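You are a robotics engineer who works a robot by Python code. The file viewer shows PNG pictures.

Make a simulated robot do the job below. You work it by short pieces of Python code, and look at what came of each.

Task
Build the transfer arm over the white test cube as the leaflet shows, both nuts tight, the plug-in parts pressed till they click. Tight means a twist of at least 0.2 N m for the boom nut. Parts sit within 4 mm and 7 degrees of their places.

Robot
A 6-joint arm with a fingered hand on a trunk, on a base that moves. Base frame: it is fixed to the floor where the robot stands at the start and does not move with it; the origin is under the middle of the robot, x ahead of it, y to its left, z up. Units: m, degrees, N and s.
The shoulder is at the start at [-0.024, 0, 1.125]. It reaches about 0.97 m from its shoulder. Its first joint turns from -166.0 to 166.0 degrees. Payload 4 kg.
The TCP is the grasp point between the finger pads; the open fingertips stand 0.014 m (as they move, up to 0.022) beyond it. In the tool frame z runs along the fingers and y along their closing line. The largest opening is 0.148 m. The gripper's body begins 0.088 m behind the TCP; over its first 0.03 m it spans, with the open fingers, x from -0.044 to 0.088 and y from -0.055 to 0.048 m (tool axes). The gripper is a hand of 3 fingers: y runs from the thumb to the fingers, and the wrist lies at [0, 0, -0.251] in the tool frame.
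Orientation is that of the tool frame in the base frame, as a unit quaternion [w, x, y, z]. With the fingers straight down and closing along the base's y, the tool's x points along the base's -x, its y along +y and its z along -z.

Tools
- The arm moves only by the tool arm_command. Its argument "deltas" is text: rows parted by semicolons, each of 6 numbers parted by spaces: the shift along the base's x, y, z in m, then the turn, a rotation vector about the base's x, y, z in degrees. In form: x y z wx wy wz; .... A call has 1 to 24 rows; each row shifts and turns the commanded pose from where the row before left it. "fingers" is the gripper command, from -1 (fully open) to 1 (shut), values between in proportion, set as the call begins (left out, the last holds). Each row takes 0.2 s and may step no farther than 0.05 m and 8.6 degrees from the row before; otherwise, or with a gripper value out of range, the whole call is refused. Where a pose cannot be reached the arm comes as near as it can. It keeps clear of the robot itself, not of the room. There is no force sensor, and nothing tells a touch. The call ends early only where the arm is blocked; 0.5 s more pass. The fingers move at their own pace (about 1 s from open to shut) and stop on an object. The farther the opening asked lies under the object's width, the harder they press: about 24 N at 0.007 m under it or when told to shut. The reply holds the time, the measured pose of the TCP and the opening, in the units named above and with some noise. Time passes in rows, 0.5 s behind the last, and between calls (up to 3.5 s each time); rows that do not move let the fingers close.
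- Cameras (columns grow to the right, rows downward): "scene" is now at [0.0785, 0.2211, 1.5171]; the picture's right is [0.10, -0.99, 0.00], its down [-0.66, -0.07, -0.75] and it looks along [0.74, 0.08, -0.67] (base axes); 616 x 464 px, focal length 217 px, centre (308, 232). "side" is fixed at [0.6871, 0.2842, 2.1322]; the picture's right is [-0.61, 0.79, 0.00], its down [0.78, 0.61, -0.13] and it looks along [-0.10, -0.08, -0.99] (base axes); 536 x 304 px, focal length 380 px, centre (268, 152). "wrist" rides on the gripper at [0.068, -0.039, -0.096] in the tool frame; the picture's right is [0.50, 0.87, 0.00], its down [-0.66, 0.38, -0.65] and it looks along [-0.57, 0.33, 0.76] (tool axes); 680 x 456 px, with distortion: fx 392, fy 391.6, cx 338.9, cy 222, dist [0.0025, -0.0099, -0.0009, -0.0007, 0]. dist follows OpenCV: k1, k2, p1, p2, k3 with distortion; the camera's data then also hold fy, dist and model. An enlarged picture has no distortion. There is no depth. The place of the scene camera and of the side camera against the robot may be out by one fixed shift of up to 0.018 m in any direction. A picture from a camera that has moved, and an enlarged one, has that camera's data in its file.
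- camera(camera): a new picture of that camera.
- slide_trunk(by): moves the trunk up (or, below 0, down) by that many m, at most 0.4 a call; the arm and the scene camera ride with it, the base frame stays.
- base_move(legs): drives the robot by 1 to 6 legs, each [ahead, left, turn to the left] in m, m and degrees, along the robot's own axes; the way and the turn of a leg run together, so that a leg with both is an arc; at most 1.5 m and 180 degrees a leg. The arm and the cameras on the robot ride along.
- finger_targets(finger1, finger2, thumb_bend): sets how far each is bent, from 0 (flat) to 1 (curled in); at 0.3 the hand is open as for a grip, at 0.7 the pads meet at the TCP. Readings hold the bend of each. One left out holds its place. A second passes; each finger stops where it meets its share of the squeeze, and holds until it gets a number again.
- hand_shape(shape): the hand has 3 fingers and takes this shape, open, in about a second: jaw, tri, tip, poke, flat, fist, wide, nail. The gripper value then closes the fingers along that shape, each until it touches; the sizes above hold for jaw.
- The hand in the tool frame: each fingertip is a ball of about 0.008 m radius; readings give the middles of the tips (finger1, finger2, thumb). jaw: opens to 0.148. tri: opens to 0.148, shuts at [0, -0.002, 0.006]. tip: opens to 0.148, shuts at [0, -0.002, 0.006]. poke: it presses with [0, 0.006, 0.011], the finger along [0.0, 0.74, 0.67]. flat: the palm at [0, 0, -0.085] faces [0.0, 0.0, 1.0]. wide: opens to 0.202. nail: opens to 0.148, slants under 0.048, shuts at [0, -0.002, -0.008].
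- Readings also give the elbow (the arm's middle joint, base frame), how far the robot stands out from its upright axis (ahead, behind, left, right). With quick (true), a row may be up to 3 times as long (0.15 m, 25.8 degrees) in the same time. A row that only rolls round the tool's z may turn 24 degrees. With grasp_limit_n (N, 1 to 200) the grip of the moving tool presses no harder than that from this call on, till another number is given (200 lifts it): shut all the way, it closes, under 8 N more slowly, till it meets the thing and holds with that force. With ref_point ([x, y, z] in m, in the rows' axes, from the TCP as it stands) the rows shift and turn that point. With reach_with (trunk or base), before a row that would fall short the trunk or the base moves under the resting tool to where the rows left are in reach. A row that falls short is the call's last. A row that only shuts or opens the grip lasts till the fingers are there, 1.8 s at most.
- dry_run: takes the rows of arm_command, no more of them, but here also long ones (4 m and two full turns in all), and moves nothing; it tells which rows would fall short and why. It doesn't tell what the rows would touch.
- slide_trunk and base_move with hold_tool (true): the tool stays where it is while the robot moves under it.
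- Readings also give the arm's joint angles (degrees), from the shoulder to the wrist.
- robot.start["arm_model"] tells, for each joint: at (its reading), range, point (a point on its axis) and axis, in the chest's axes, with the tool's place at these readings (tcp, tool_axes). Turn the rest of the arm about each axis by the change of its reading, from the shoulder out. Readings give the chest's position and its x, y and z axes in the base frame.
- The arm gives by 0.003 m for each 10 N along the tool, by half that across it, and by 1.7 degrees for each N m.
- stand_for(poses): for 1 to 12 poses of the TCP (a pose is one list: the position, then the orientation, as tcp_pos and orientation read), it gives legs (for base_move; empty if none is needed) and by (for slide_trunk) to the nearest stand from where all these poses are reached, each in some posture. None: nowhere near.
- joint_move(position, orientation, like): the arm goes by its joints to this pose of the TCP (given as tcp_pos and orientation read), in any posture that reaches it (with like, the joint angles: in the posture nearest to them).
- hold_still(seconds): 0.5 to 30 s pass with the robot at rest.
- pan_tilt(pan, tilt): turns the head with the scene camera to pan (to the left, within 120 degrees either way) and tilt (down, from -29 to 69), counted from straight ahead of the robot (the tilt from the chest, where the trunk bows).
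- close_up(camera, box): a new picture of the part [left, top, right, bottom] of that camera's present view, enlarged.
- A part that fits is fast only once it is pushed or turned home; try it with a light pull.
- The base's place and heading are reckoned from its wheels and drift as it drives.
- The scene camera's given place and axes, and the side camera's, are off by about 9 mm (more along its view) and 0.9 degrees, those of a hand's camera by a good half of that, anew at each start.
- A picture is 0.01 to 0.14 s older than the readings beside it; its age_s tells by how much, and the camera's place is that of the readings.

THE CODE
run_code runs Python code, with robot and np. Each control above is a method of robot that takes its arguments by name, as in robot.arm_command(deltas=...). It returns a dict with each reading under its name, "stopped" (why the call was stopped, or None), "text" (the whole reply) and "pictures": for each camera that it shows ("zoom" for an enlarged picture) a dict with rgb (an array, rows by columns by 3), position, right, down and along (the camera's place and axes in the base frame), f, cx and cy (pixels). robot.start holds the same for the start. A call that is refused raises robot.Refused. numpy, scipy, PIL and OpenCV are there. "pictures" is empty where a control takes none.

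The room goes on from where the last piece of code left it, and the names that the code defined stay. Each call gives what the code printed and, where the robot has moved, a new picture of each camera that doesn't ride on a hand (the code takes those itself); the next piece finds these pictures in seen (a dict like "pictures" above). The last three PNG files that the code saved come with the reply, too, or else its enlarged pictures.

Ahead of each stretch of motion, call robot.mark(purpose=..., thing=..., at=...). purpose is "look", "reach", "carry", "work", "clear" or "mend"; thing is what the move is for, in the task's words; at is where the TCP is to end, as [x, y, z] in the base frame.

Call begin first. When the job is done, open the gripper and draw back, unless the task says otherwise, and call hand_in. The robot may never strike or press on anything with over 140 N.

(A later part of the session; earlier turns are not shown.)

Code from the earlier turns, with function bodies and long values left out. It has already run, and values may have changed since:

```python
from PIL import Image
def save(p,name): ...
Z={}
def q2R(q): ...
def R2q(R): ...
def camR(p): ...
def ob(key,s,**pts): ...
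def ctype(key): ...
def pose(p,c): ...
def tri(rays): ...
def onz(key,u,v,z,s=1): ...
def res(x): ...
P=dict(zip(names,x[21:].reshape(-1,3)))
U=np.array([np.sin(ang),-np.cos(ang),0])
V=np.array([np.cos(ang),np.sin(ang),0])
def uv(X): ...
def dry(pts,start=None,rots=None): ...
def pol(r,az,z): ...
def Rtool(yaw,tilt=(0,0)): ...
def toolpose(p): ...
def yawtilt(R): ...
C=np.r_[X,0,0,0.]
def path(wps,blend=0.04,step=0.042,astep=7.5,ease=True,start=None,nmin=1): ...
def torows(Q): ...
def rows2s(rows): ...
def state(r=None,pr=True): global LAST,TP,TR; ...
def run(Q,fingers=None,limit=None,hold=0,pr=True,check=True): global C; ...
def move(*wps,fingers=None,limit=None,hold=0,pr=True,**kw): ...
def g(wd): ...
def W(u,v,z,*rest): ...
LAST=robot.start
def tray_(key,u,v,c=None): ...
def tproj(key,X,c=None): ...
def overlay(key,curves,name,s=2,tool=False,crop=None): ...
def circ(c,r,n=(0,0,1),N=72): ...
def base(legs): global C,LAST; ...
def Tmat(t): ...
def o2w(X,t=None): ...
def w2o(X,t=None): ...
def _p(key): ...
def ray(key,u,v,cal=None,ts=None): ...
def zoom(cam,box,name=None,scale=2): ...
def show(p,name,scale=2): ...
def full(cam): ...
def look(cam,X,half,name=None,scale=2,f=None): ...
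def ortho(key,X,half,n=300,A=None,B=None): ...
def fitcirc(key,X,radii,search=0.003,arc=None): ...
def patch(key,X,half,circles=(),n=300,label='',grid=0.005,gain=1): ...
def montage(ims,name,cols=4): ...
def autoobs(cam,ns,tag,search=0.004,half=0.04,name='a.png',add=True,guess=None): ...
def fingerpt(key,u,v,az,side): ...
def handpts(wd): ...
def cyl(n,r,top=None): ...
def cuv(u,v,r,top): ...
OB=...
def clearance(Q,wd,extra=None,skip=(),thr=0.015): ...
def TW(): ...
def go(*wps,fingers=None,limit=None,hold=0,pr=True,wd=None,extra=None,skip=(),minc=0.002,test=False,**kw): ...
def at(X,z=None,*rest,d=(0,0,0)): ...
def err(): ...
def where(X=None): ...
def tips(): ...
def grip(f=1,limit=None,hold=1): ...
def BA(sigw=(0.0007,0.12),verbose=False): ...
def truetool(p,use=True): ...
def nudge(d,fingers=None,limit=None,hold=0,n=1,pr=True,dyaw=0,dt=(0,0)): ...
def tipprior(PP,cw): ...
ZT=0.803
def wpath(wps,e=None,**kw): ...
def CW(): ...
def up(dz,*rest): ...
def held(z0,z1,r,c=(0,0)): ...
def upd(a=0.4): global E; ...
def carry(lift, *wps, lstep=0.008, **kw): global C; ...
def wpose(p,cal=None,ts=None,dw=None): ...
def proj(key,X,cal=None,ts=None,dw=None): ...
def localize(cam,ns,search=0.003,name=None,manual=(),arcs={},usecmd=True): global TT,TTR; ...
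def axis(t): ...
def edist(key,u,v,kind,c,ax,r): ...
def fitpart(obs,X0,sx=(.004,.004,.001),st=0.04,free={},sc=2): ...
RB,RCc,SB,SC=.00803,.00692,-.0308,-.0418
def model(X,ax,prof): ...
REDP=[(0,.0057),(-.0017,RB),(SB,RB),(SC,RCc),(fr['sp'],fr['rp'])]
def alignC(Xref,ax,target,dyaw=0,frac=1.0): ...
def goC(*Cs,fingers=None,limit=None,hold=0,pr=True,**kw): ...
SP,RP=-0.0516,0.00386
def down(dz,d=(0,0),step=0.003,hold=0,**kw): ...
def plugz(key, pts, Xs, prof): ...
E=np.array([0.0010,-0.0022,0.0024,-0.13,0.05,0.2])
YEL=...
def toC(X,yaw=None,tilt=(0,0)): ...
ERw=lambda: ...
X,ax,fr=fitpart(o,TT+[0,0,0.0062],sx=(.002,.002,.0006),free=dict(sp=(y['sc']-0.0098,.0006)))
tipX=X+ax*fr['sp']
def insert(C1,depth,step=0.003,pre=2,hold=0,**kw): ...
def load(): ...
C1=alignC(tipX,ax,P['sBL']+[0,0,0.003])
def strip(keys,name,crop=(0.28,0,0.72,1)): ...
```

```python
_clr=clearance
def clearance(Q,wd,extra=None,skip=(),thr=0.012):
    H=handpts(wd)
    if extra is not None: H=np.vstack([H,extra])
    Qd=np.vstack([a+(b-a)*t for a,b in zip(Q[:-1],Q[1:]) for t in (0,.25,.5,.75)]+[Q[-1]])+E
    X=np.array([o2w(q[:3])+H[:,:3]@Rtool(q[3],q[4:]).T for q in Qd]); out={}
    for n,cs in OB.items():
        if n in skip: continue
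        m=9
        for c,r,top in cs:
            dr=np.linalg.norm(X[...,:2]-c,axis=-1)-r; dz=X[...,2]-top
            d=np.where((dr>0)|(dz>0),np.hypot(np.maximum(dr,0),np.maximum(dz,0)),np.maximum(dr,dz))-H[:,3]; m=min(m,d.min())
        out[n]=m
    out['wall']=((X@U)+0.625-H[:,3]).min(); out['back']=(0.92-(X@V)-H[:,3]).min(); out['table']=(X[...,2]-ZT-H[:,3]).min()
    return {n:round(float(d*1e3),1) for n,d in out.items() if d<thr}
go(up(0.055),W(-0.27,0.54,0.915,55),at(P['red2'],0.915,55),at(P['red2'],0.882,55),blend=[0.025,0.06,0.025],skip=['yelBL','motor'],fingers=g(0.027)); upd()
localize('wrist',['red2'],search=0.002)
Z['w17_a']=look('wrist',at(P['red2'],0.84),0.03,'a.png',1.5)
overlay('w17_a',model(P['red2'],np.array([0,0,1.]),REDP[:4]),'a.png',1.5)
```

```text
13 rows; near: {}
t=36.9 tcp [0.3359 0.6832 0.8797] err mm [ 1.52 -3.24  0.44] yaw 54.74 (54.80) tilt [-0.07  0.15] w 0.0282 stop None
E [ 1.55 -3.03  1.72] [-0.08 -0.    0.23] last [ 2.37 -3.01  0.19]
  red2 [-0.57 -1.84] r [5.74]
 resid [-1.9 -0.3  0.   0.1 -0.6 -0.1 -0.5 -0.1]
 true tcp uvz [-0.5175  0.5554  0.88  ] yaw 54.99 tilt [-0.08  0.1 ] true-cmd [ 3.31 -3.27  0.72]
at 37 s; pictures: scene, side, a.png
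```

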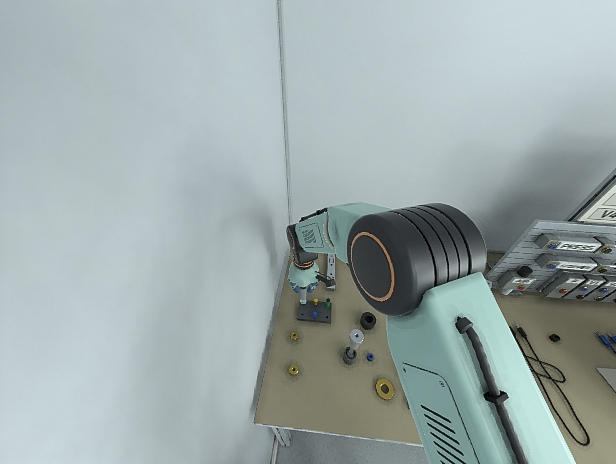

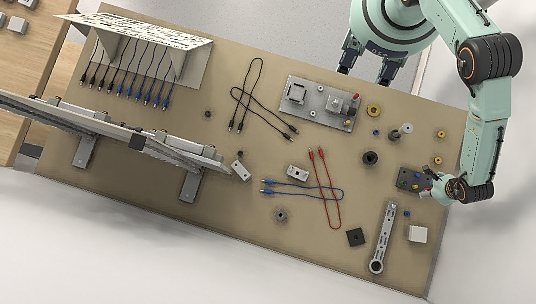

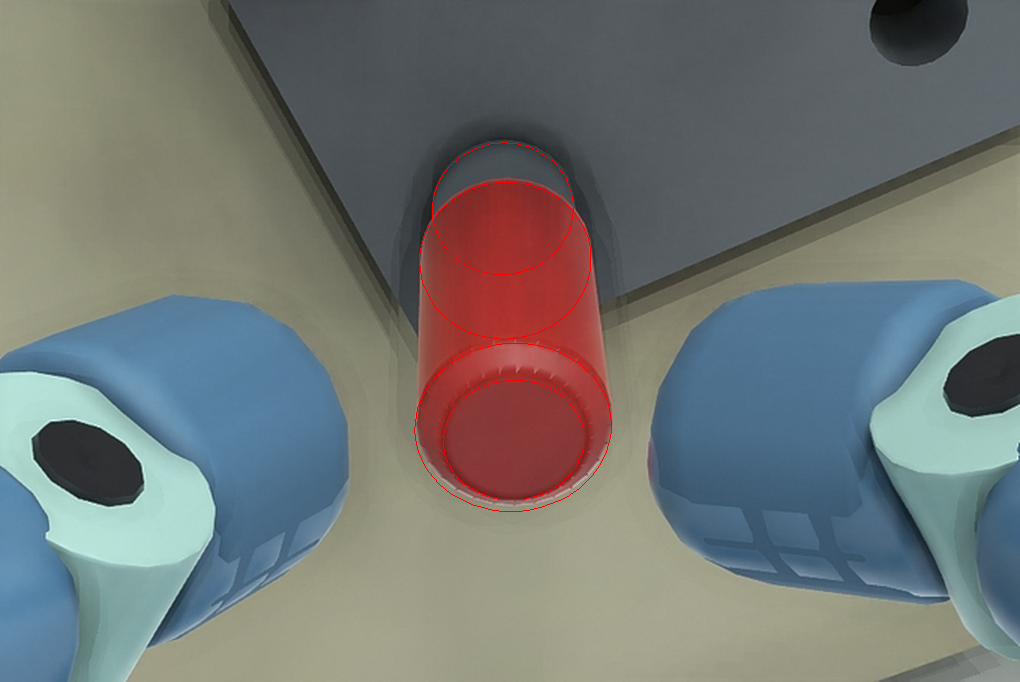

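```python
def pick(n,z,yaw=55,bias=0.0002,limit=None,lm=None,arcs={},search=0.002,above=0.018,f=1,hold=2):
    X=at(P[n],z)+bias*ERw(); C1=toC(X,yaw)
    goC(C1+[0,0,above,0,0,0],C1,step=0.018,blend=0.008)
    localize('wrist',lm or [n],search=search,arcs=arcs)
    d=np.array(X)-TT; d[2]=0; print('left',uv(d)*1e3)
    if np.linalg.norm(d)>0.003: raise RuntimeError('check')
    nudge(d*0.8,fingers=f,limit=limit,hold=hold); tips()
pick('red2',0.846)
del OB['red2']
robot.mark(purpose='carry',thing='red plug-in part',at=at(P['sFR'],0.862))
carry(0.016,up(0.075),W(-0.26,0.53,0.935,55),W(-0.075,0.42,0.935,55),at(P['sFR'],0.92,55),at(P['sFR'],0.8795,55),extra=held(-0.01,0.042,0.008),blend=[0.03,0.08,0.05,0.02])
tips(); upd()
localize('wrist',['sFR'],arcs={'sFR':(-130,70)},name='c.png')
Z['w18_a']=look('wrist',at(P['sFR'],0.866),0.026,'a.png')
```

```text
t=38.0 tcp [0.3343 0.6842 0.8467] err mm [ 2.24 -2.28  1.44] yaw 54.84 (54.81) tilt [0.03 0.18] w 0.0282 stop None
  red2 [-1.23 -0.66] r [5.7]
 resid [-1.9 -0.5  0.   0.2 -0.5 -0.  -0.5 -0.2]
 true tcp uvz [-0.5188  0.5533  0.8464] yaw 55.10 tilt [0.01 0.15] true-cmd [ 3.21 -2.87  1.14]
left [ 0.4131 -0.0491  0.    ]
t=39.6 tcp [0.3337 0.6834 0.8469] err mm [ 1.56 -2.73  1.66] yaw 54.74 (54.81) tilt [0.12 0.14] w 0.0145 stop None
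tips r [12.4 12.6 14.4] z [4.8 5.5 4.5] centre [-0.12 -1.28] R-8 5.12 bend [0.69, 0.68, 0.66]
19 rows; near: {}
t=43.8 tcp [0.2684 0.1791 0.8804] err mm [ 1.27 -4.08  2.59] yaw 54.66 (54.79) tilt [0.07 0.22] w 0.0144 stop None
tips r [11.7 13.5 14.4] z [5.3 4.3 4.5] centre [-1.08 -1.23] R-8 5.24 bend [0.69, 0.68, 0.66]
E [ 1.6  -3.61  1.8 ] [-0.1   0.03  0.31] last [ 1.67 -4.46  1.91]
  sFR [ 1.31 -0.07] r [4.19 8.95]
 resid [ 1.1  1.8  0.3 -0.7  0.5  0.1  0.3  0.5]
 true tcp uvz [-0.0708  0.3139  0.8803] yaw 54.96 tilt [0.15 0.26] true-cmd [ 0.97 -2.97  2.53]
at 44 s; pictures: scene, side, c.png, a.png
```

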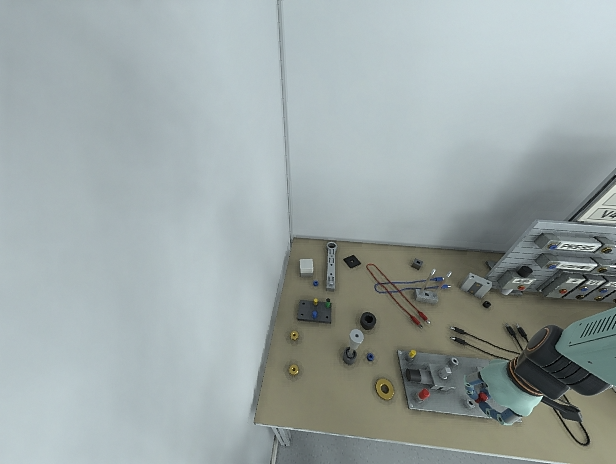

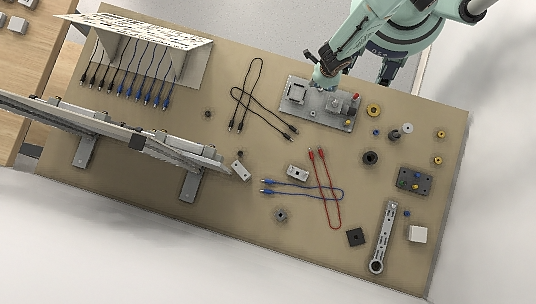

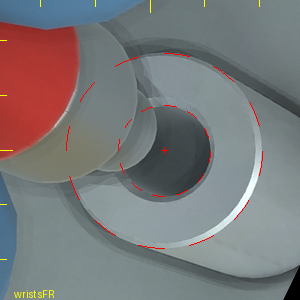

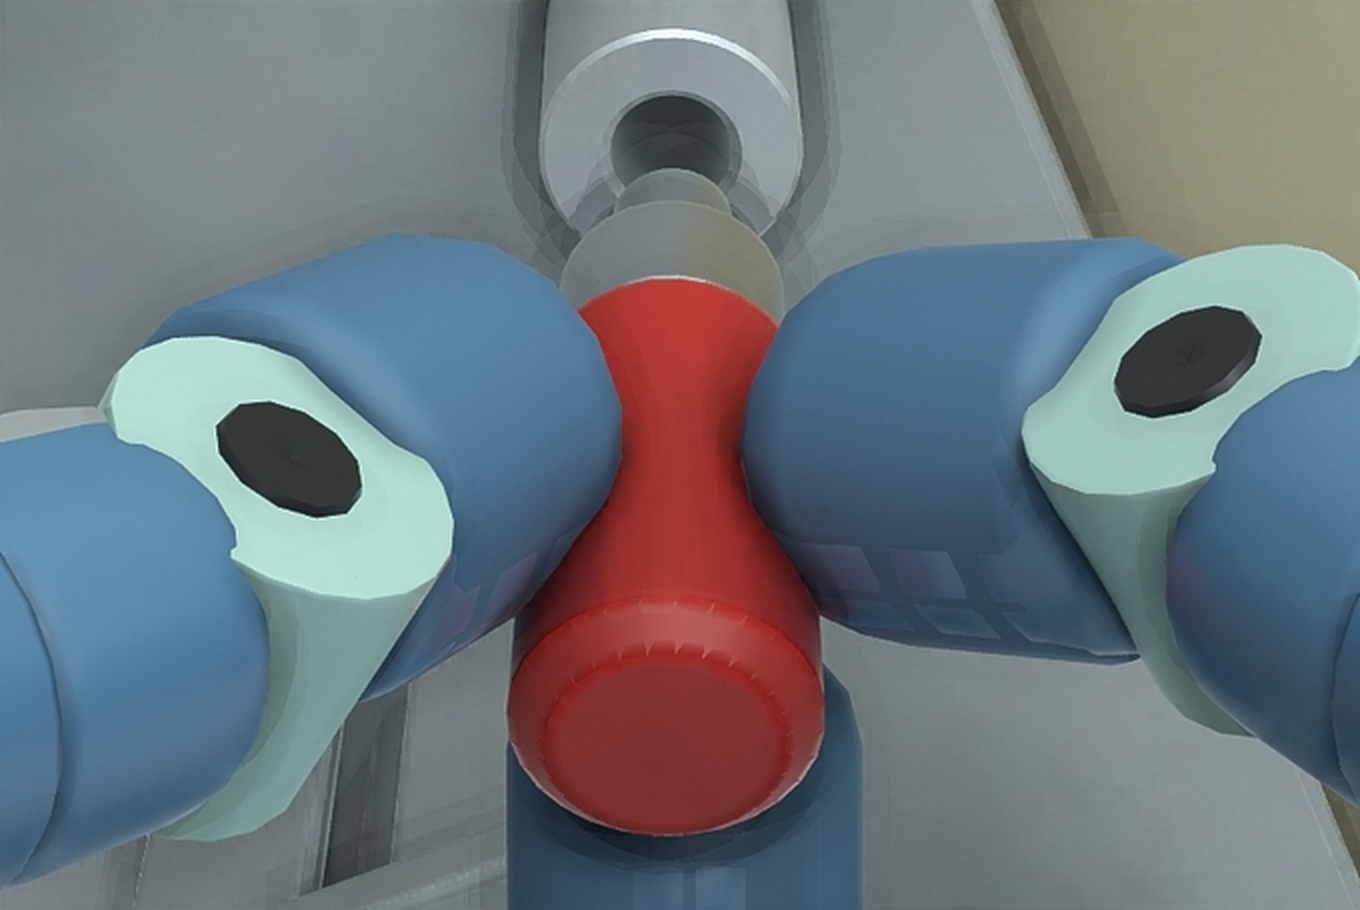

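```python
k='w18_a'
o=[(k,665,746,'p',0,0),(k,666,596,'c',-.0017,RB),(k,508,715,'s',0,RB),(k,824,710,'s',0,RB),(k,670,278,'c',SB,RB),(k,580,309,'c',SB,RB),(k,778,322,'c',SB,RB),(k,672,201,'c',SC,RCc),(k,560,295,'s',0,RCc),(k,783,295,'s',0,RCc),(k,673,168,'c',SP,RP),(k,613,212,'c',SP,RP),(k,732,214,'c',SP,RP)]
X,ax,fr=fitpart(o,TT+[0,0,0.0103],sx=(.002,.002,.0006))
tipX=X+ax*SP; print('tip - socket (u,v,z) mm',uv(tipX-P['sFR'])*1e3,'top in tool',TTR.T@(X-TT)*1e3)
```

```text
pose uvz [-0.0703  0.3155  0.8907] lean(u,v) deg [0.31 1.02] sd [0.09 0.39 0.49] [0.24 0.18] {}
 resid [ 0.8  0.1  0.1  0.1  0.4  0.3 -0.5  0.1 -0.6 -0.7  0.7 -0.2  0.6 -0.2  0.2  0.1 -0.4  0.4  0.2]
tip - socket (u,v,z) mm [-0.093   0.1127  8.7248] top in tool [ -1.0291  -1.1923 -10.3718]
at 44 s; pictures: none, as the robot has not moved
```

```python
def presspull(tipX,ax,S,pin,zlook,over=0.0065,pull=0.0072,half=0.024):
    C1=alignC(tipX,ax,S+[0,0,0.003])
    insert(C1,0.003+pin+over); load()
    Z['wp']=look('wrist',at(S,zlook),half)
    e=(TP[2]+LAST['tcp_pos'][2])/2-C[2]-E[2]
    if e>0.0085: show('wp','a.png'); raise RuntimeError('not entered?')
    down(-pull); load()
    Z['wq']=look('wrist',at(S,zlook),half); strip(['wp','wq'],'a.png')
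robot.mark(purpose='work',thing='red plug-in part',at=at(P['sFR'],0.862))
presspull(tipX,ax,P['sFR'],0.0098,0.848)
```

```text
t=46.1 tcp [0.2675 0.1796 0.8597] err mm [ 1.17 -3.35  6.95] yaw 54.69 (54.79) tilt [-0.32 -0.8 ] w 0.0157 stop None
z give mm 4.7 (~16 N)
t=47.0 tcp [0.268  0.1795 0.8609] err mm [ 1.69 -3.44  0.97] yaw 54.63 (54.79) tilt [-0.31 -0.83] w 0.0154 stop None
z give mm -1.5 (~-5 N)
at 47 s; pictures: scene, side, a.png
```

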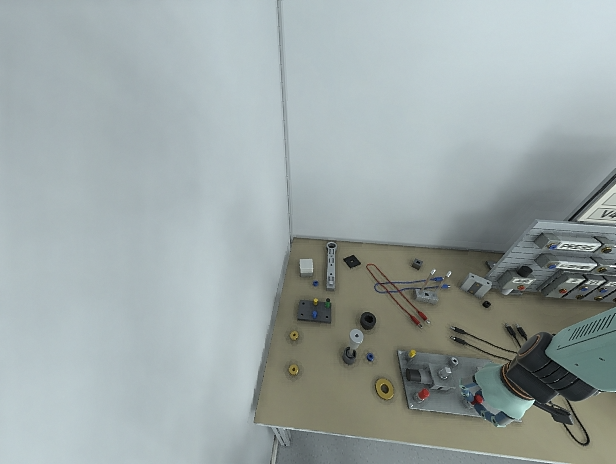

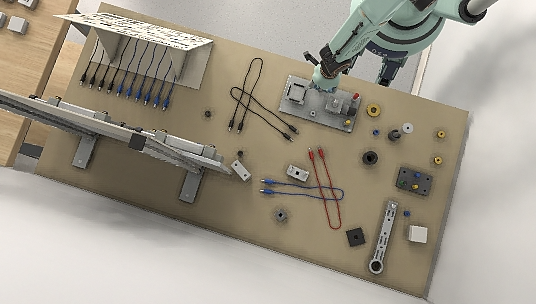

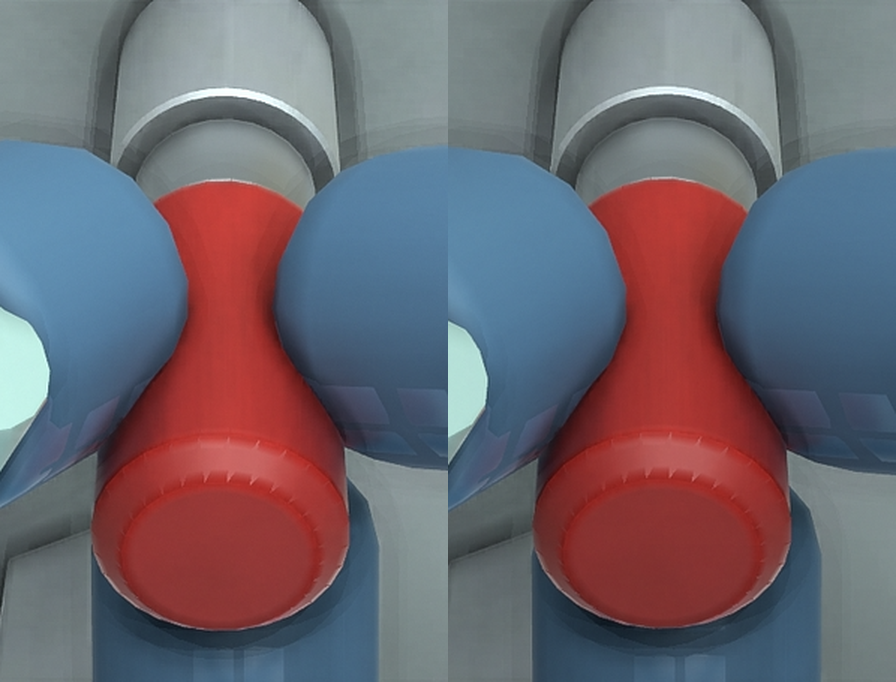

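```python
P['redFR']=P['sFR']+[0,0,0.0418]
robot.mark(purpose='clear',thing='red plug-in part',at=at(P['sFR'],0.92))
down(0.0012,fingers=g(0.026),hold=1)
OB['redFR']=cyl('redFR',.008)
robot.mark(purpose='reach',thing='yellow plug-in part',at=at(P['yel2'],0.8385))
go(up(0.07),W(-0.12,0.47,0.935,57),W(-0.3,0.55,0.925,68),at(P['yel2'],0.91,80),at(P['yel2'],0.876,80),blend=[0.025,0.06,0.06,0.02],skip=['redFR'],fingers=g(0.022),hold=1); upd()
go(at(P['yel2'],0.8385,80),test=True,skip=['yel2'])
localize('wrist',['green'],search=0.003)
Z['w19_a']=look('wrist',at(P['yel2'],0.833),0.03)
YELP=[(0,.005),(YEL['st'],YEL['rb']),(YEL['sb'],YEL['rb']),(YEL['sc'],YEL['rc'])]
overlay('w19_a',model(P['yel2'],np.array([0,0,1.]),YELP),'a.png',1.5)
```

```text
t=47.9 tcp [0.2674 0.1812 0.8602] err mm [ 1.1  -1.74  1.45] yaw 54.75 (54.79) tilt [-0.25 -0.87] w 0.0237 stop None
17 rows; near: {'gear': 8.2, 'tray': 7.4}
t=51.7 tcp [0.3506 0.6441 0.8763] err mm [ 2.34 -3.39  2.13] yaw 79.84 (79.81) tilt [-0.   -0.14] w 0.0218 stop None
E [ 1.92 -3.81  1.72] [-0.05  0.03  0.26] last [ 2.41 -4.11  1.61]
3 rows; near: {'bplug': 5.6}
  green [-0.55  0.2 ] r [6.4]
 resid [-0.2  0.1  0.1 -0.1 -0.1 -0.  -0.1  0. ]
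 true tcp uvz [-0.476   0.5535  0.8759] yaw 80.12 tilt [ 0.01 -0.15] true-cmd [ 2.29 -3.86  1.69]
at 52 s; pictures: scene, side, a.png
```

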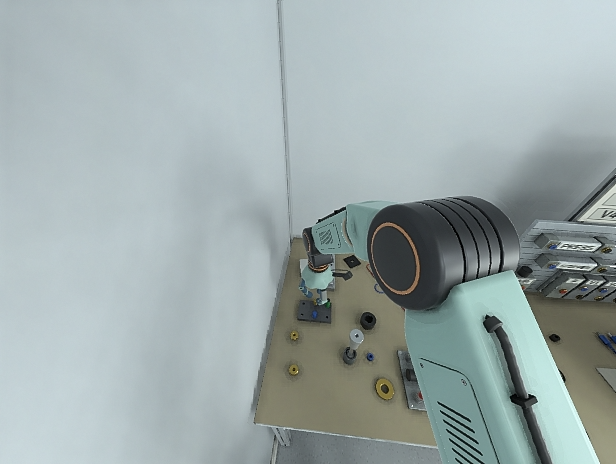

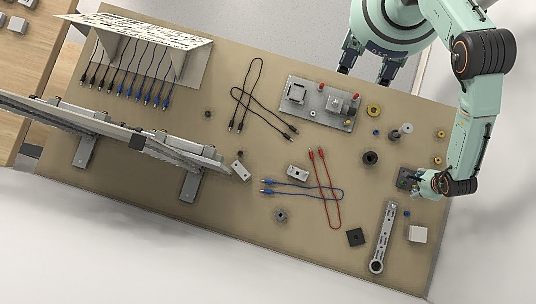

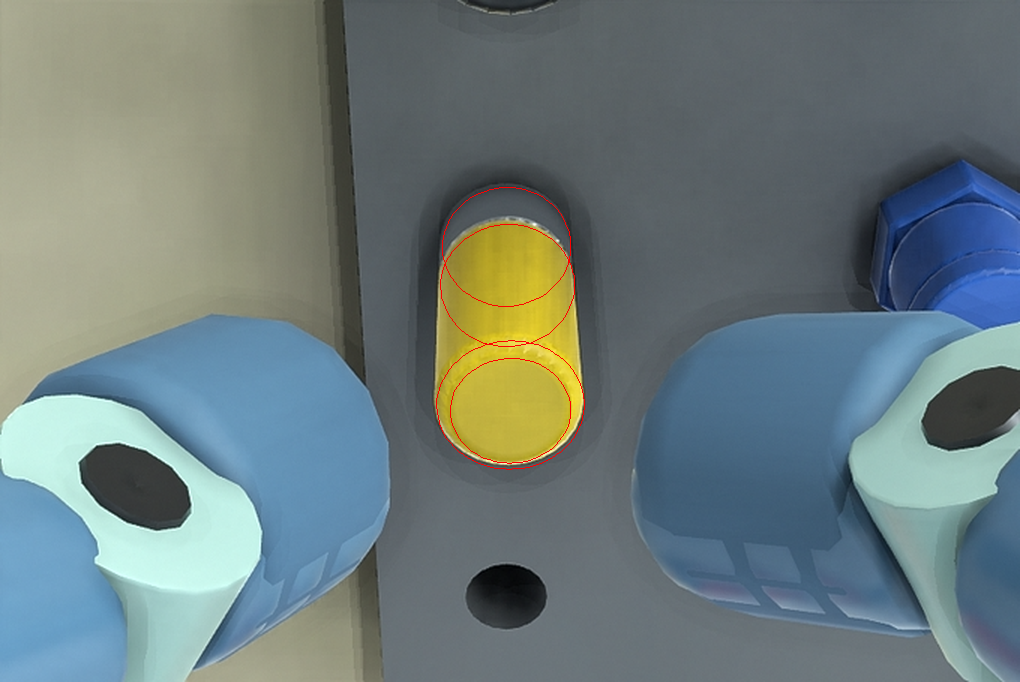

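```python
C1=toC(at(P['yel2'],0.8385)+0.0005*ERw(),80)
goC(C1+[0,0,0.018,0,0,0],C1,step=0.018,blend=0.008)
grip(hold=2)
del OB['yel2']
robot.mark(purpose='carry',thing='yellow plug-in part',at=at(P['sBR'],0.854))
carry(0.016,up(0.075),W(-0.3,0.55,0.92,68),W(-0.11,0.48,0.92,55),at(P['sBR'],0.905,55),at(P['sBR'],0.871,55),extra=held(-0.006,0.034,0.006),blend=[0.03,0.06,0.04,0.02])
tips(); upd()
localize('wrist',['sBR'],arcs={'sBR':(-130,70)},name='c.png')
Z['w20_a']=look('wrist',at(P['sBR'],0.858),0.022,'a.png')
```

```text
t=52.9 tcp [0.3478 0.6432 0.839 ] err mm [ 0.1  -4.13  2.21] yaw 79.91 (79.69) tilt [ 0.05 -0.1 ] w 0.0218 stop None
t=54.4 tcp [0.3478 0.6433 0.8393] err mm [ 0.15 -4.07  2.54] yaw 79.91 (79.69) tilt [ 0.09 -0.14] w 0.0084 stop None
tips r [10.6 11.4  9.9] z [4.8 5.5 5.2] centre [-0.43  0.71] R-8 2.63 bend [0.69, 0.68, 0.68]
17 rows; near: {}
t=58.3 tcp [0.3576 0.2158 0.8712] err mm [ 1.12 -1.6   1.87] yaw 55.04 (54.76) tilt [0.27 0.11] w 0.0085 stop None
tips r [10.6 11.4  9.9] z [4.8 5.5 5.2] centre [-0.43  0.71] R-8 2.63 bend [0.69, 0.69, 0.68]
E [ 1.73 -3.29  1.41] [0.08 0.13 0.3 ] last [ 1.45 -2.52  0.95]
  sBR [ 0.39 -0.13] r [4.19 8.91]
 resid [ 0.8  2.4  0.3 -0.8  0.3  0.1  0.2  0.5]
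 true tcp uvz [-0.0729  0.4104  0.8713] yaw 55.35 tilt [0.35 0.14] true-cmd [ 1.16 -1.47  2.05]
at 58 s; pictures: scene, side, c.png, a.png
```

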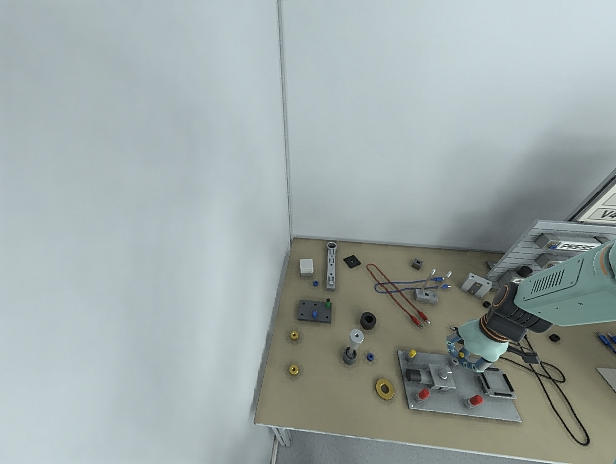

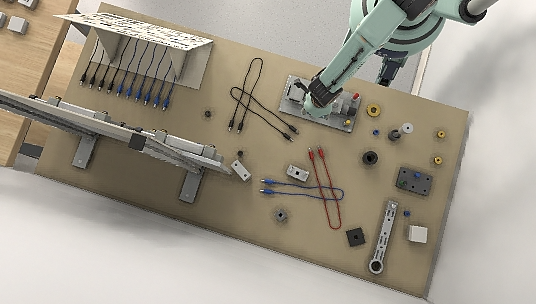

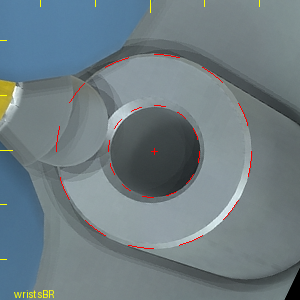

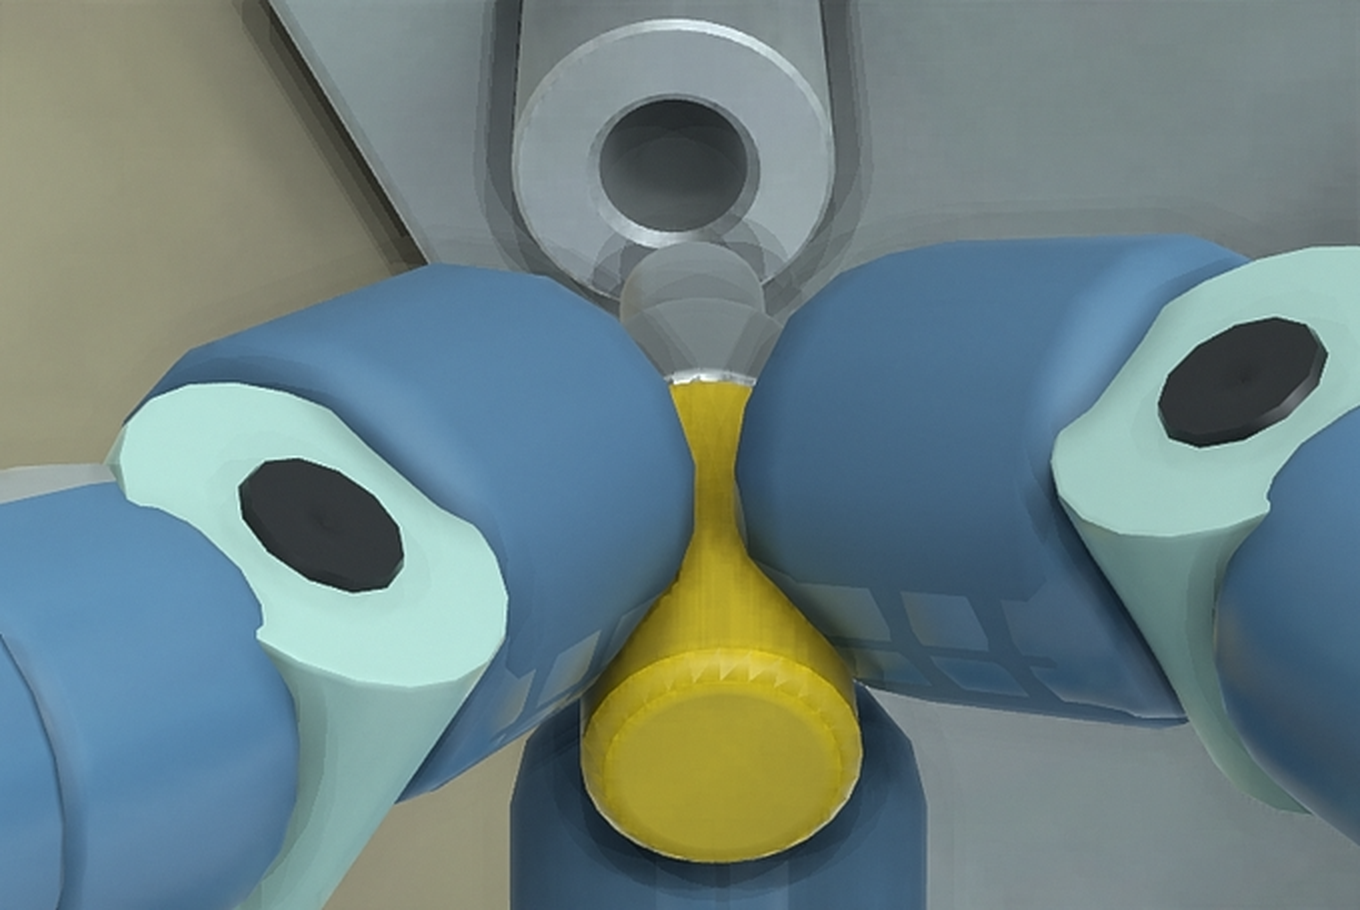

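```python
k='w20_a'; y=YEL
o=[(k,722,771,'p',0,0),(k,706,381,'c',y['sb'],y['rb']),(k,699,298,'c',y['sc'],y['rc']),(k,719,648,'c',y['st'],y['rb']),(k,581,745,'s',0,y['rb']),(k,862,745,'s',0,y['rb']),(k,692,240,'c','sp',RP),(k,620,305,'s',0,RP),(k,764,300,'s',0,RP)]
X,ax,fr=fitpart(o,TT+[0,0,0.0058],sx=(.002,.002,.0006),free=dict(sp=(-0.0392,.0003)))
tipX=X+ax*fr['sp']; print('tip - socket (u,v,z) mm',uv(tipX-P['sBR'])*1e3,'top in tool',TTR.T@(X-TT)*1e3)
if ax[2]>np.cos(np.radians(3)):
    robot.mark(purpose='work',thing='yellow plug-in part',at=at(P['sBR'],0.854))
    presspull(tipX,ax,P['sBR'],0.0098,0.843,over=0.007,pull=0.0075)
```

```text
pose uvz [-0.0742  0.4102  0.8774] lean(u,v) deg [-0.25 -1.18] sd [0.09 0.43 0.53] [0.36 0.23] {'sp': np.float64(-39.16)}
 resid [-0.3  0.6  0.5 -0.1 -0.5  0.1  0.1 -0.3  0.1  0.   0.1  0.4  0.5 -0.1  0.3  0.3]
tip - socket (u,v,z) mm [-3.5953  0.7083  8.0185] top in tool [-0.6034  1.2207 -6.0866]
t=60.5 tcp [0.3586 0.2119 0.8507] err mm [ 0.76 -2.01  6.29] yaw 54.54 (54.76) tilt [-0.19  0.74] w 0.0098 stop None
z give mm 5.5 (~18 N)
t=61.3 tcp [0.3595 0.2114 0.8521] err mm [ 1.66 -2.51  0.15] yaw 54.63 (54.76) tilt [-0.14  0.91] w 0.0097 stop None
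z give mm -1.7 (~-6 N)
at 61 s; pictures: scene, side, a.png
```

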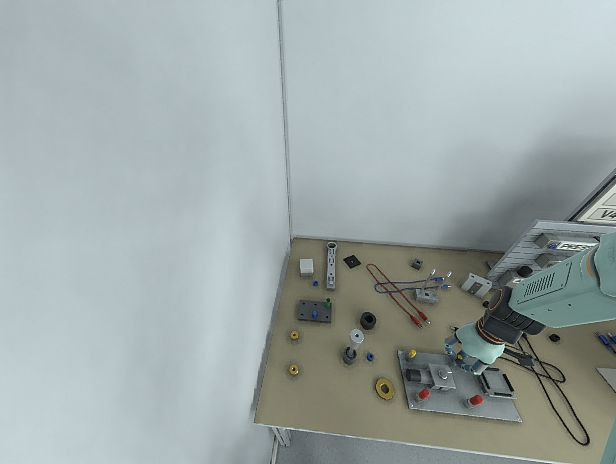

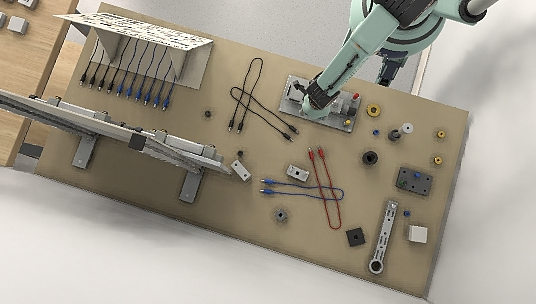

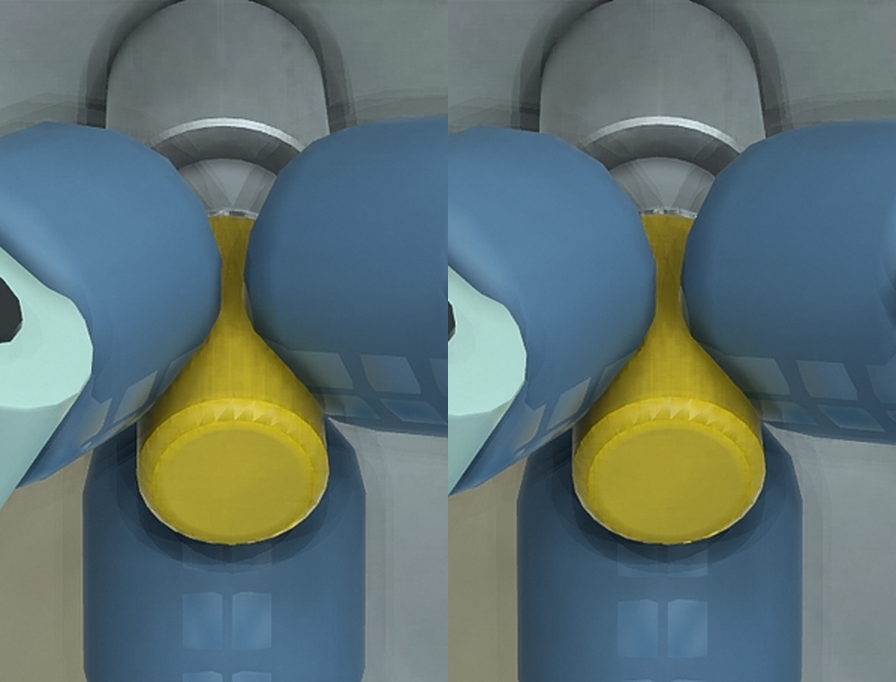

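```python
P['yelBR']=P['sBR']+[0,0,0.0295]
robot.mark(purpose='clear',thing='yellow plug-in part',at=at(P['sBR'],0.92))
down(0.0012,fingers=g(0.021),hold=1)
OB['yelBR']=cyl('yelBR',.0062)
robot.mark(purpose='reach',thing='brass washer',at=at(P['washer'],0.818))
Q=go(up(0.072),at(P['washer'],0.925,55),at(P['washer'],0.85,55),blend=[0.025,0.035],skip=['yelBR'],wd=0.058,test=True)
run(Q[:4],pr=False); run(Q[3:],fingers=g(0.058),hold=1); upd()
go(at(P['washer'],0.818,55),test=True)
localize('wrist',['washer'],search=0.003)
Z['w21_a']=look('wrist',at(P['washer'],0.81),0.04)
overlay('w21_a',[circ(P['washer'],.0228),circ(P['washer'],.0102),(circ(at(P['washer'],0.803),.0228),'cyan')],'a.png',2)
```

```text
t=62.2 tcp [0.3594 0.2114 0.8518] err mm [ 1.63 -2.53  1.03] yaw 54.61 (54.76) tilt [-0.15  0.94] w 0.0208 stop None
10 rows; near: {}
t=65.2 tcp [0.2082 0.3776 0.8508] err mm [-0.47 -2.27  2.16] yaw 54.58 (54.63) tilt [0.19 0.06] w 0.0575 stop None
E [ 1.04 -3.19  1.54] [0.03 0.21 0.33] last [-0.01 -3.05  1.74]
3 rows; near: {'motor': 3.6, 'table': 0.5}
  washer [ 0.02 -0.29] r [10.24 22.84]
 resid [ 0.9  1.3  0.2 -0.6  0.4  0.1  0.3  0.4]
 true tcp uvz [-0.2766  0.3273  0.8507] yaw 54.88 tilt [0.25 0.09] true-cmd [-0.13 -2.27  2.15]
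at 65 s; pictures: scene, side, a.png
```

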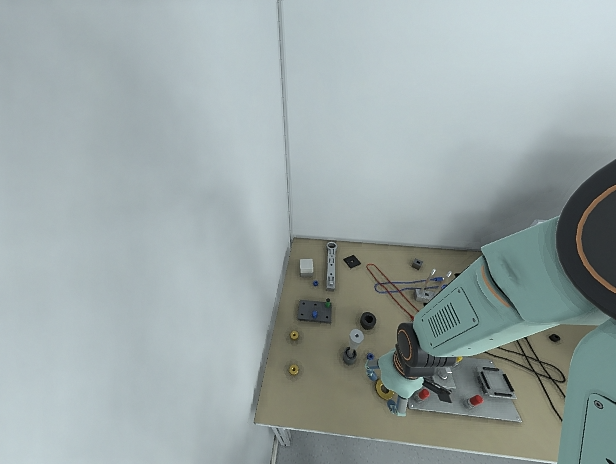

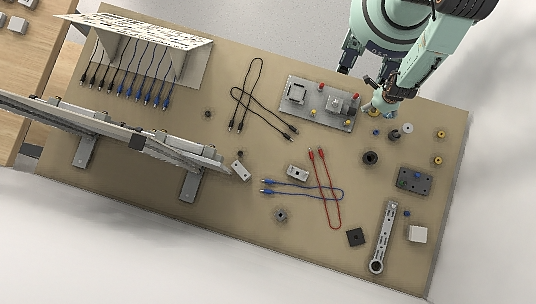

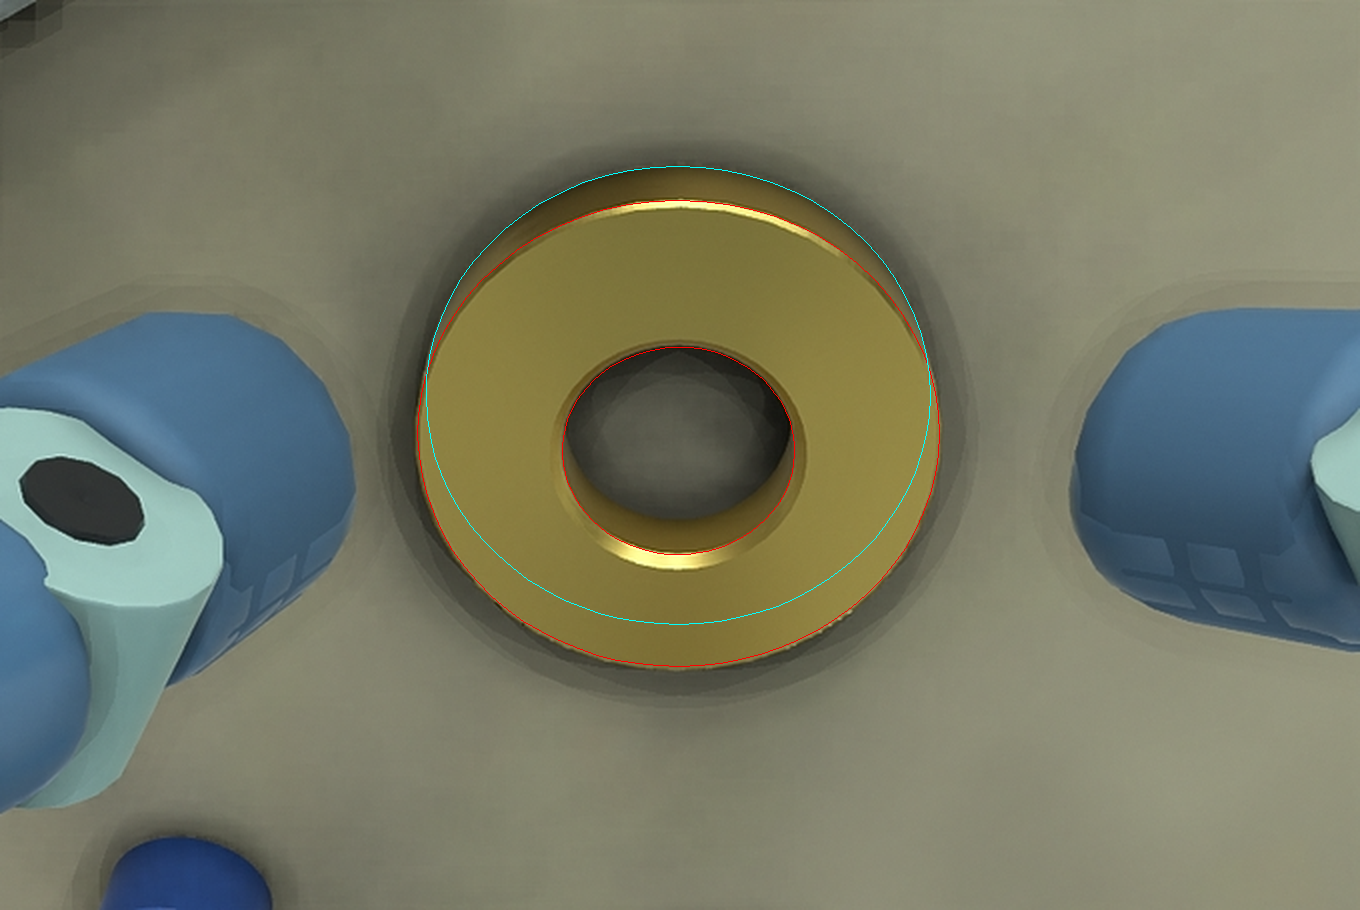

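```python
ZT=0.8025
C1=toC(at(P['washer'],0.8170),55)
goC(C1+[0,0,0.012,0,0,0],C1,step=0.016,blend=0.006); load()
grip(limit=10,hold=2); load()
Z['w22_a']=look('wrist',at(P['washer'],0.81),0.035,'a.png',1.5)
```

```text
t=66.4 tcp [0.2113 0.3754 0.817 ] err mm [ 0.8  -3.52  2.12] yaw 54.59 (54.75) tilt [-0.27 -0.22] w 0.0575 stop None
z give mm 0.3 (~1 N)
t=68.1 tcp [0.2103 0.3754 0.8191] err mm [-0.24 -3.55  4.21] yaw 54.67 (54.75) tilt [-0.35 -0.25] w 0.0381 stop None
tips r [24.  25.8 22.2] z [5.1 4.  4.4] centre [-1.    1.87] R-8 16.07 bend [0.62, 0.61, 0.6]
z give mm 2.8 (~9 N)
at 68 s; pictures: scene, side, a.png
```

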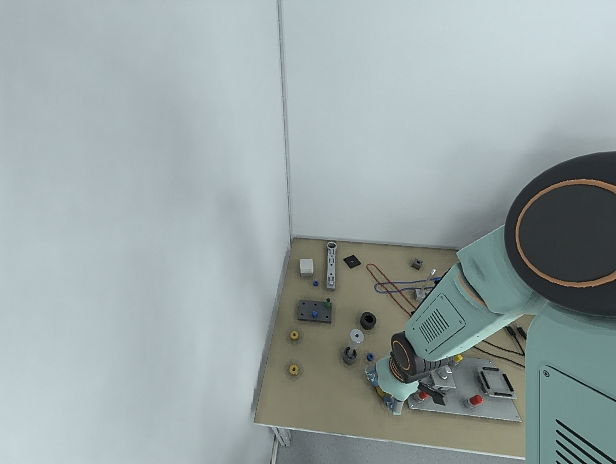

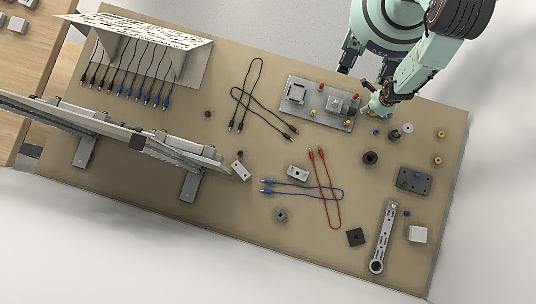

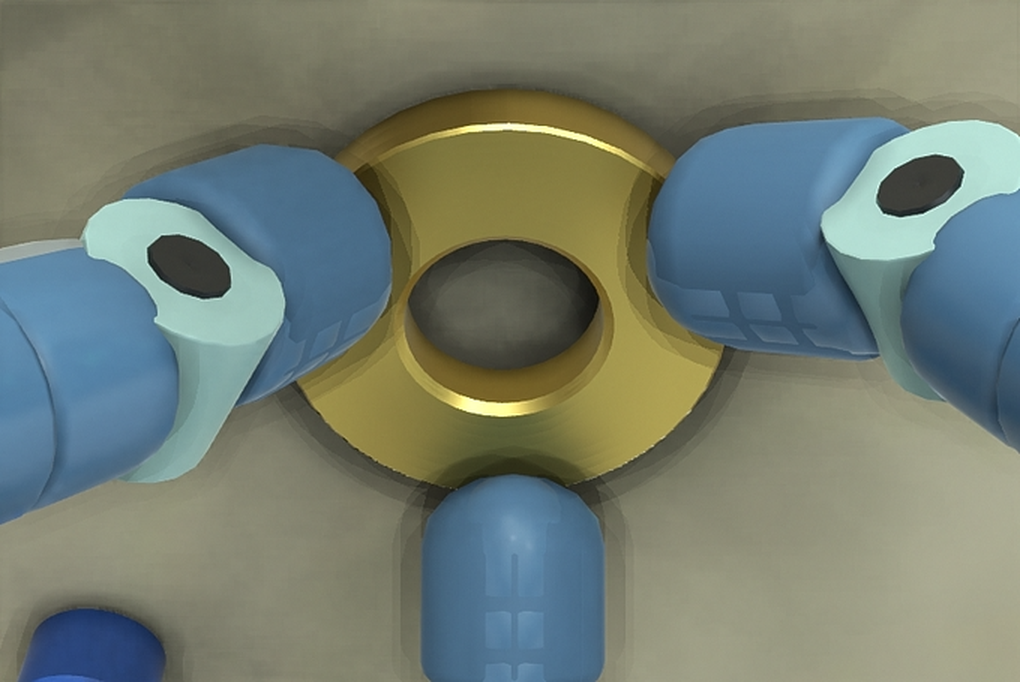

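```python
localize('wrist',['washer'],search=0.003,usecmd=False)
def tipcurves():
    cv=[]; oc=wpose(Z['w22_a'])[0]
    for t in np.array(LAST['fingertips']):
        t=t.copy(); t[:2]*=1+0.0023/np.linalg.norm(t[:2]); t[2]-=0.0013; X=TT+TTR@t; cv.append((circ(X,0.0102,X-oc),'yellow')); print(uv(X-P['washer'])*1e3)
    return cv
overlay('w22_a',[circ(P['washer'],.0228),circ(P['washer'],.0102),(circ(at(P['washer'],0.803),.0228),'cyan')]+tipcurves(),'a.png',2)
Z['t']=zoom('wrist',[290,205,400,279],'b.png',1.5)
print(LAST['text'])
```

```text
washer [ 2.03 -0.38] r [10.12 22.4 ]
 resid [ 1.2  2.8  0.1 -0.7  0.4  0.   0.4  0.6]
 true tcp uvz [-0.2749  0.3282  0.8203] yaw 54.98 tilt [-0.28 -0.23] true-cmd [-0.6  -2.59  5.47]
[  2.8086 -26.689    6.3961]
[-25.178   11.7452   7.4073]
[20.1689 13.5865  7.2795]
clock: 68.1
tcp_pos: [0.2109, 0.3742, 0.8193]
orientation: [0.0, -0.459, 0.888, -0.004]
width: 0.0381
shape: jaw
bend: [0.62, 0.61, 0.6]
fingertips: [[0.0211, 0.0114, 0.0051], [-0.0224, 0.0129, 0.004], [-0.0004, -0.0222, 0.0044]]
joint angles: [-4.5, 27.0, 0.0, 141.8, -16.0, 3.7, -103.9]
elbow: [0.158, 0.3513, 1.4112]
joints allow a turn about the tool's z of: [290.0, -80.0]
trunk travel left (down, up): [-0.275, 0.042]
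robot x, y, heading: [-0.0453, 0.2573, 20.5]
stands out: [0.328, 0.278, 0.33, 0.26]
chest position: [-0.0931, 0.2401, 1.13]
chest axes: [[0.9297, 0.344, -0.1318], [-0.347, 0.9379, -0.0001], [0.1236, 0.0458, 0.9913]]
head pan, tilt: [6.0, 41.8]
at 68 s; pictures: a.png, b.png
```

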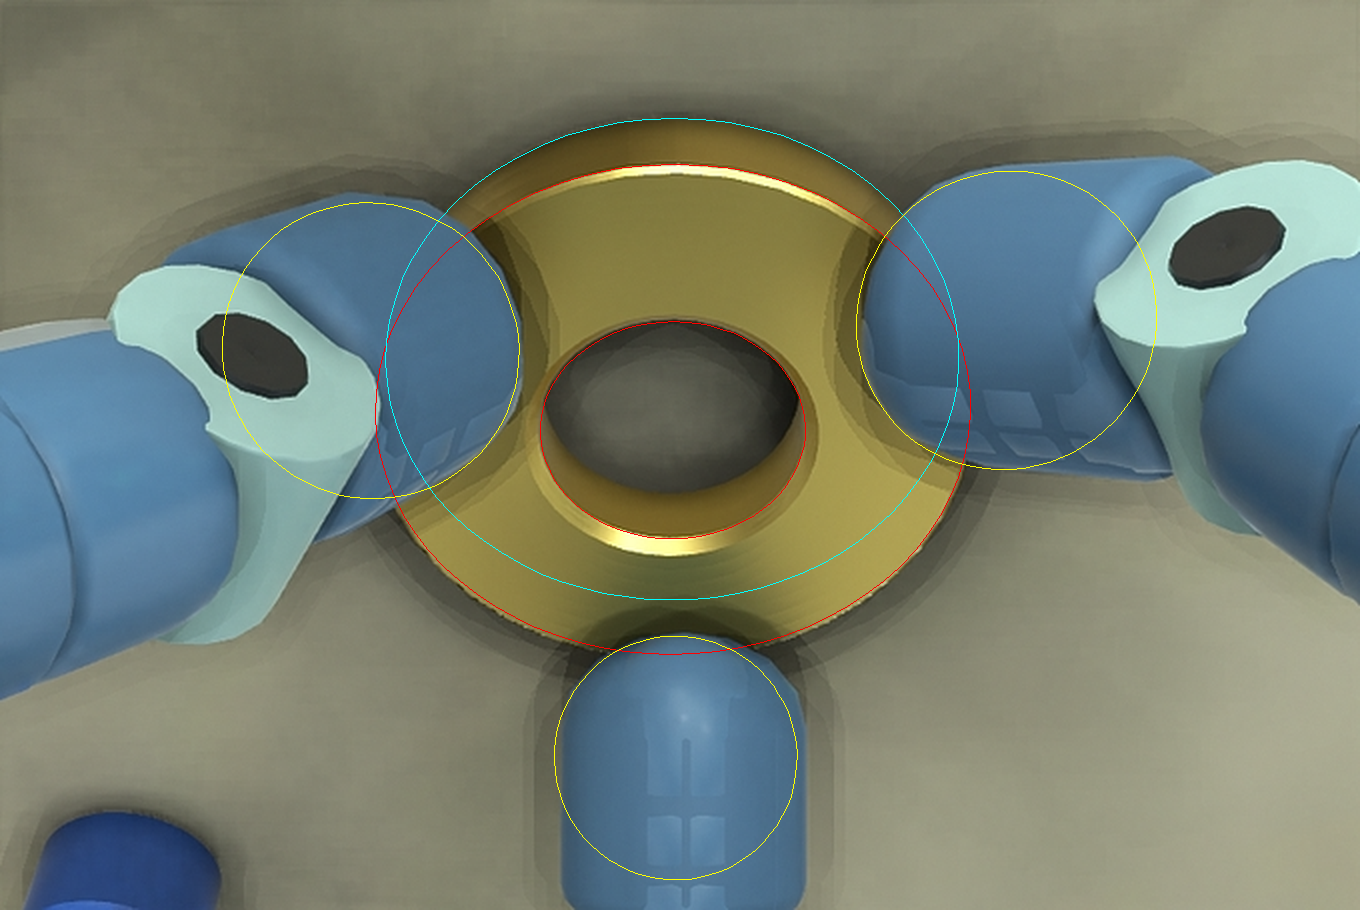

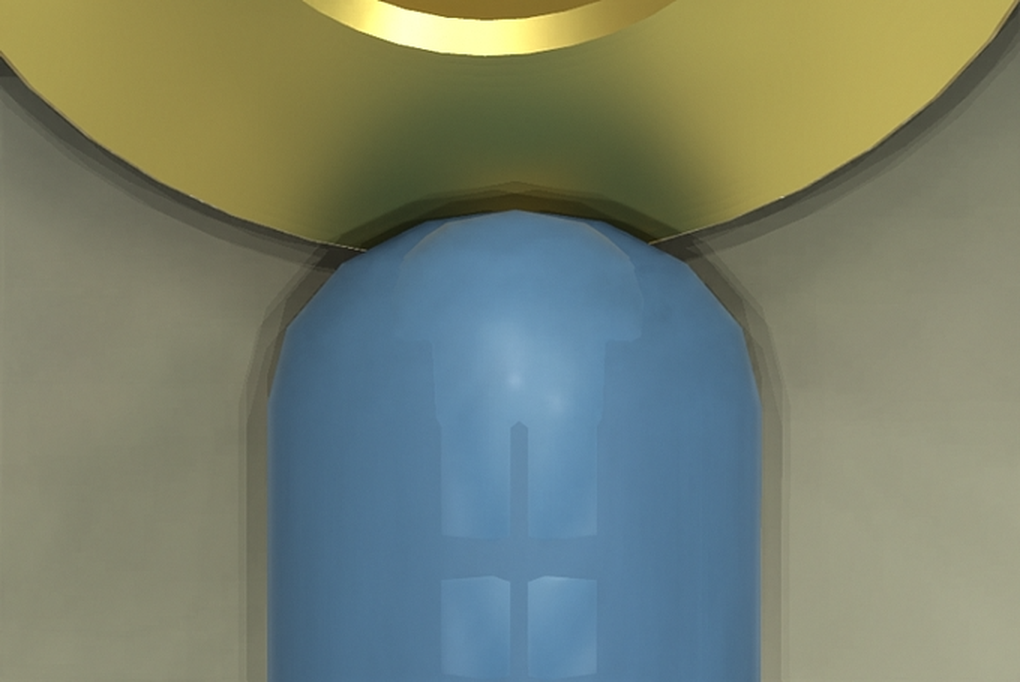

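```python
robot.mark(purpose='mend',thing='brass washer',at=at(P['washer'],0.814))
Q=np.array([C,C,C+[0,0,-0.002,0,0,0],C+[0,0,-0.004,0,0,0]]); run(Q,fingers=g(0.058)); load(); tips()
localize('wrist',['washer'],search=0.003,usecmd=False)
Z['w22_a']=look('wrist',at(P['washer'],0.81),0.035)
overlay('w22_a',[circ(P['washer'],.0228),circ(P['washer'],.0102),(circ(at(P['washer'],0.803),.0228),'cyan')]+tipcurves(),'a.png',2)
print(LAST['joint angles'])
```

```text
t=69.7 tcp [0.2106 0.3757 0.8145] err mm [ 0.06 -3.19  3.68] yaw 54.70 (54.75) tilt [-0.08 -0.28] w 0.0588 stop None
z give mm 2.3 (~8 N)
tips r [36.3 36.7 36.9] z [5.  5.3 6.2] centre [-0.21 -0.26] R-8 28.66 bend [0.55, 0.54, 0.54]
  washer [ 2.32 -0.2 ] r [10.12 22.52]
 resid [ 2.   2.2  0.1 -0.6  0.6  0.   0.5  0.5]
 true tcp uvz [-0.2755  0.3285  0.8156] yaw 55.02 tilt [-0.01 -0.24] true-cmd [-0.53 -1.86  4.7 ]
[  3.0182 -38.6914   1.6267]
[-35.4585  17.1559   1.4732]
[32.4337 21.0478  0.7023]
[-4.5, 27.9, 0.0, 141.8, -18.2, 2.8, -101.7]
at 70 s; pictures: scene, side, a.png
```

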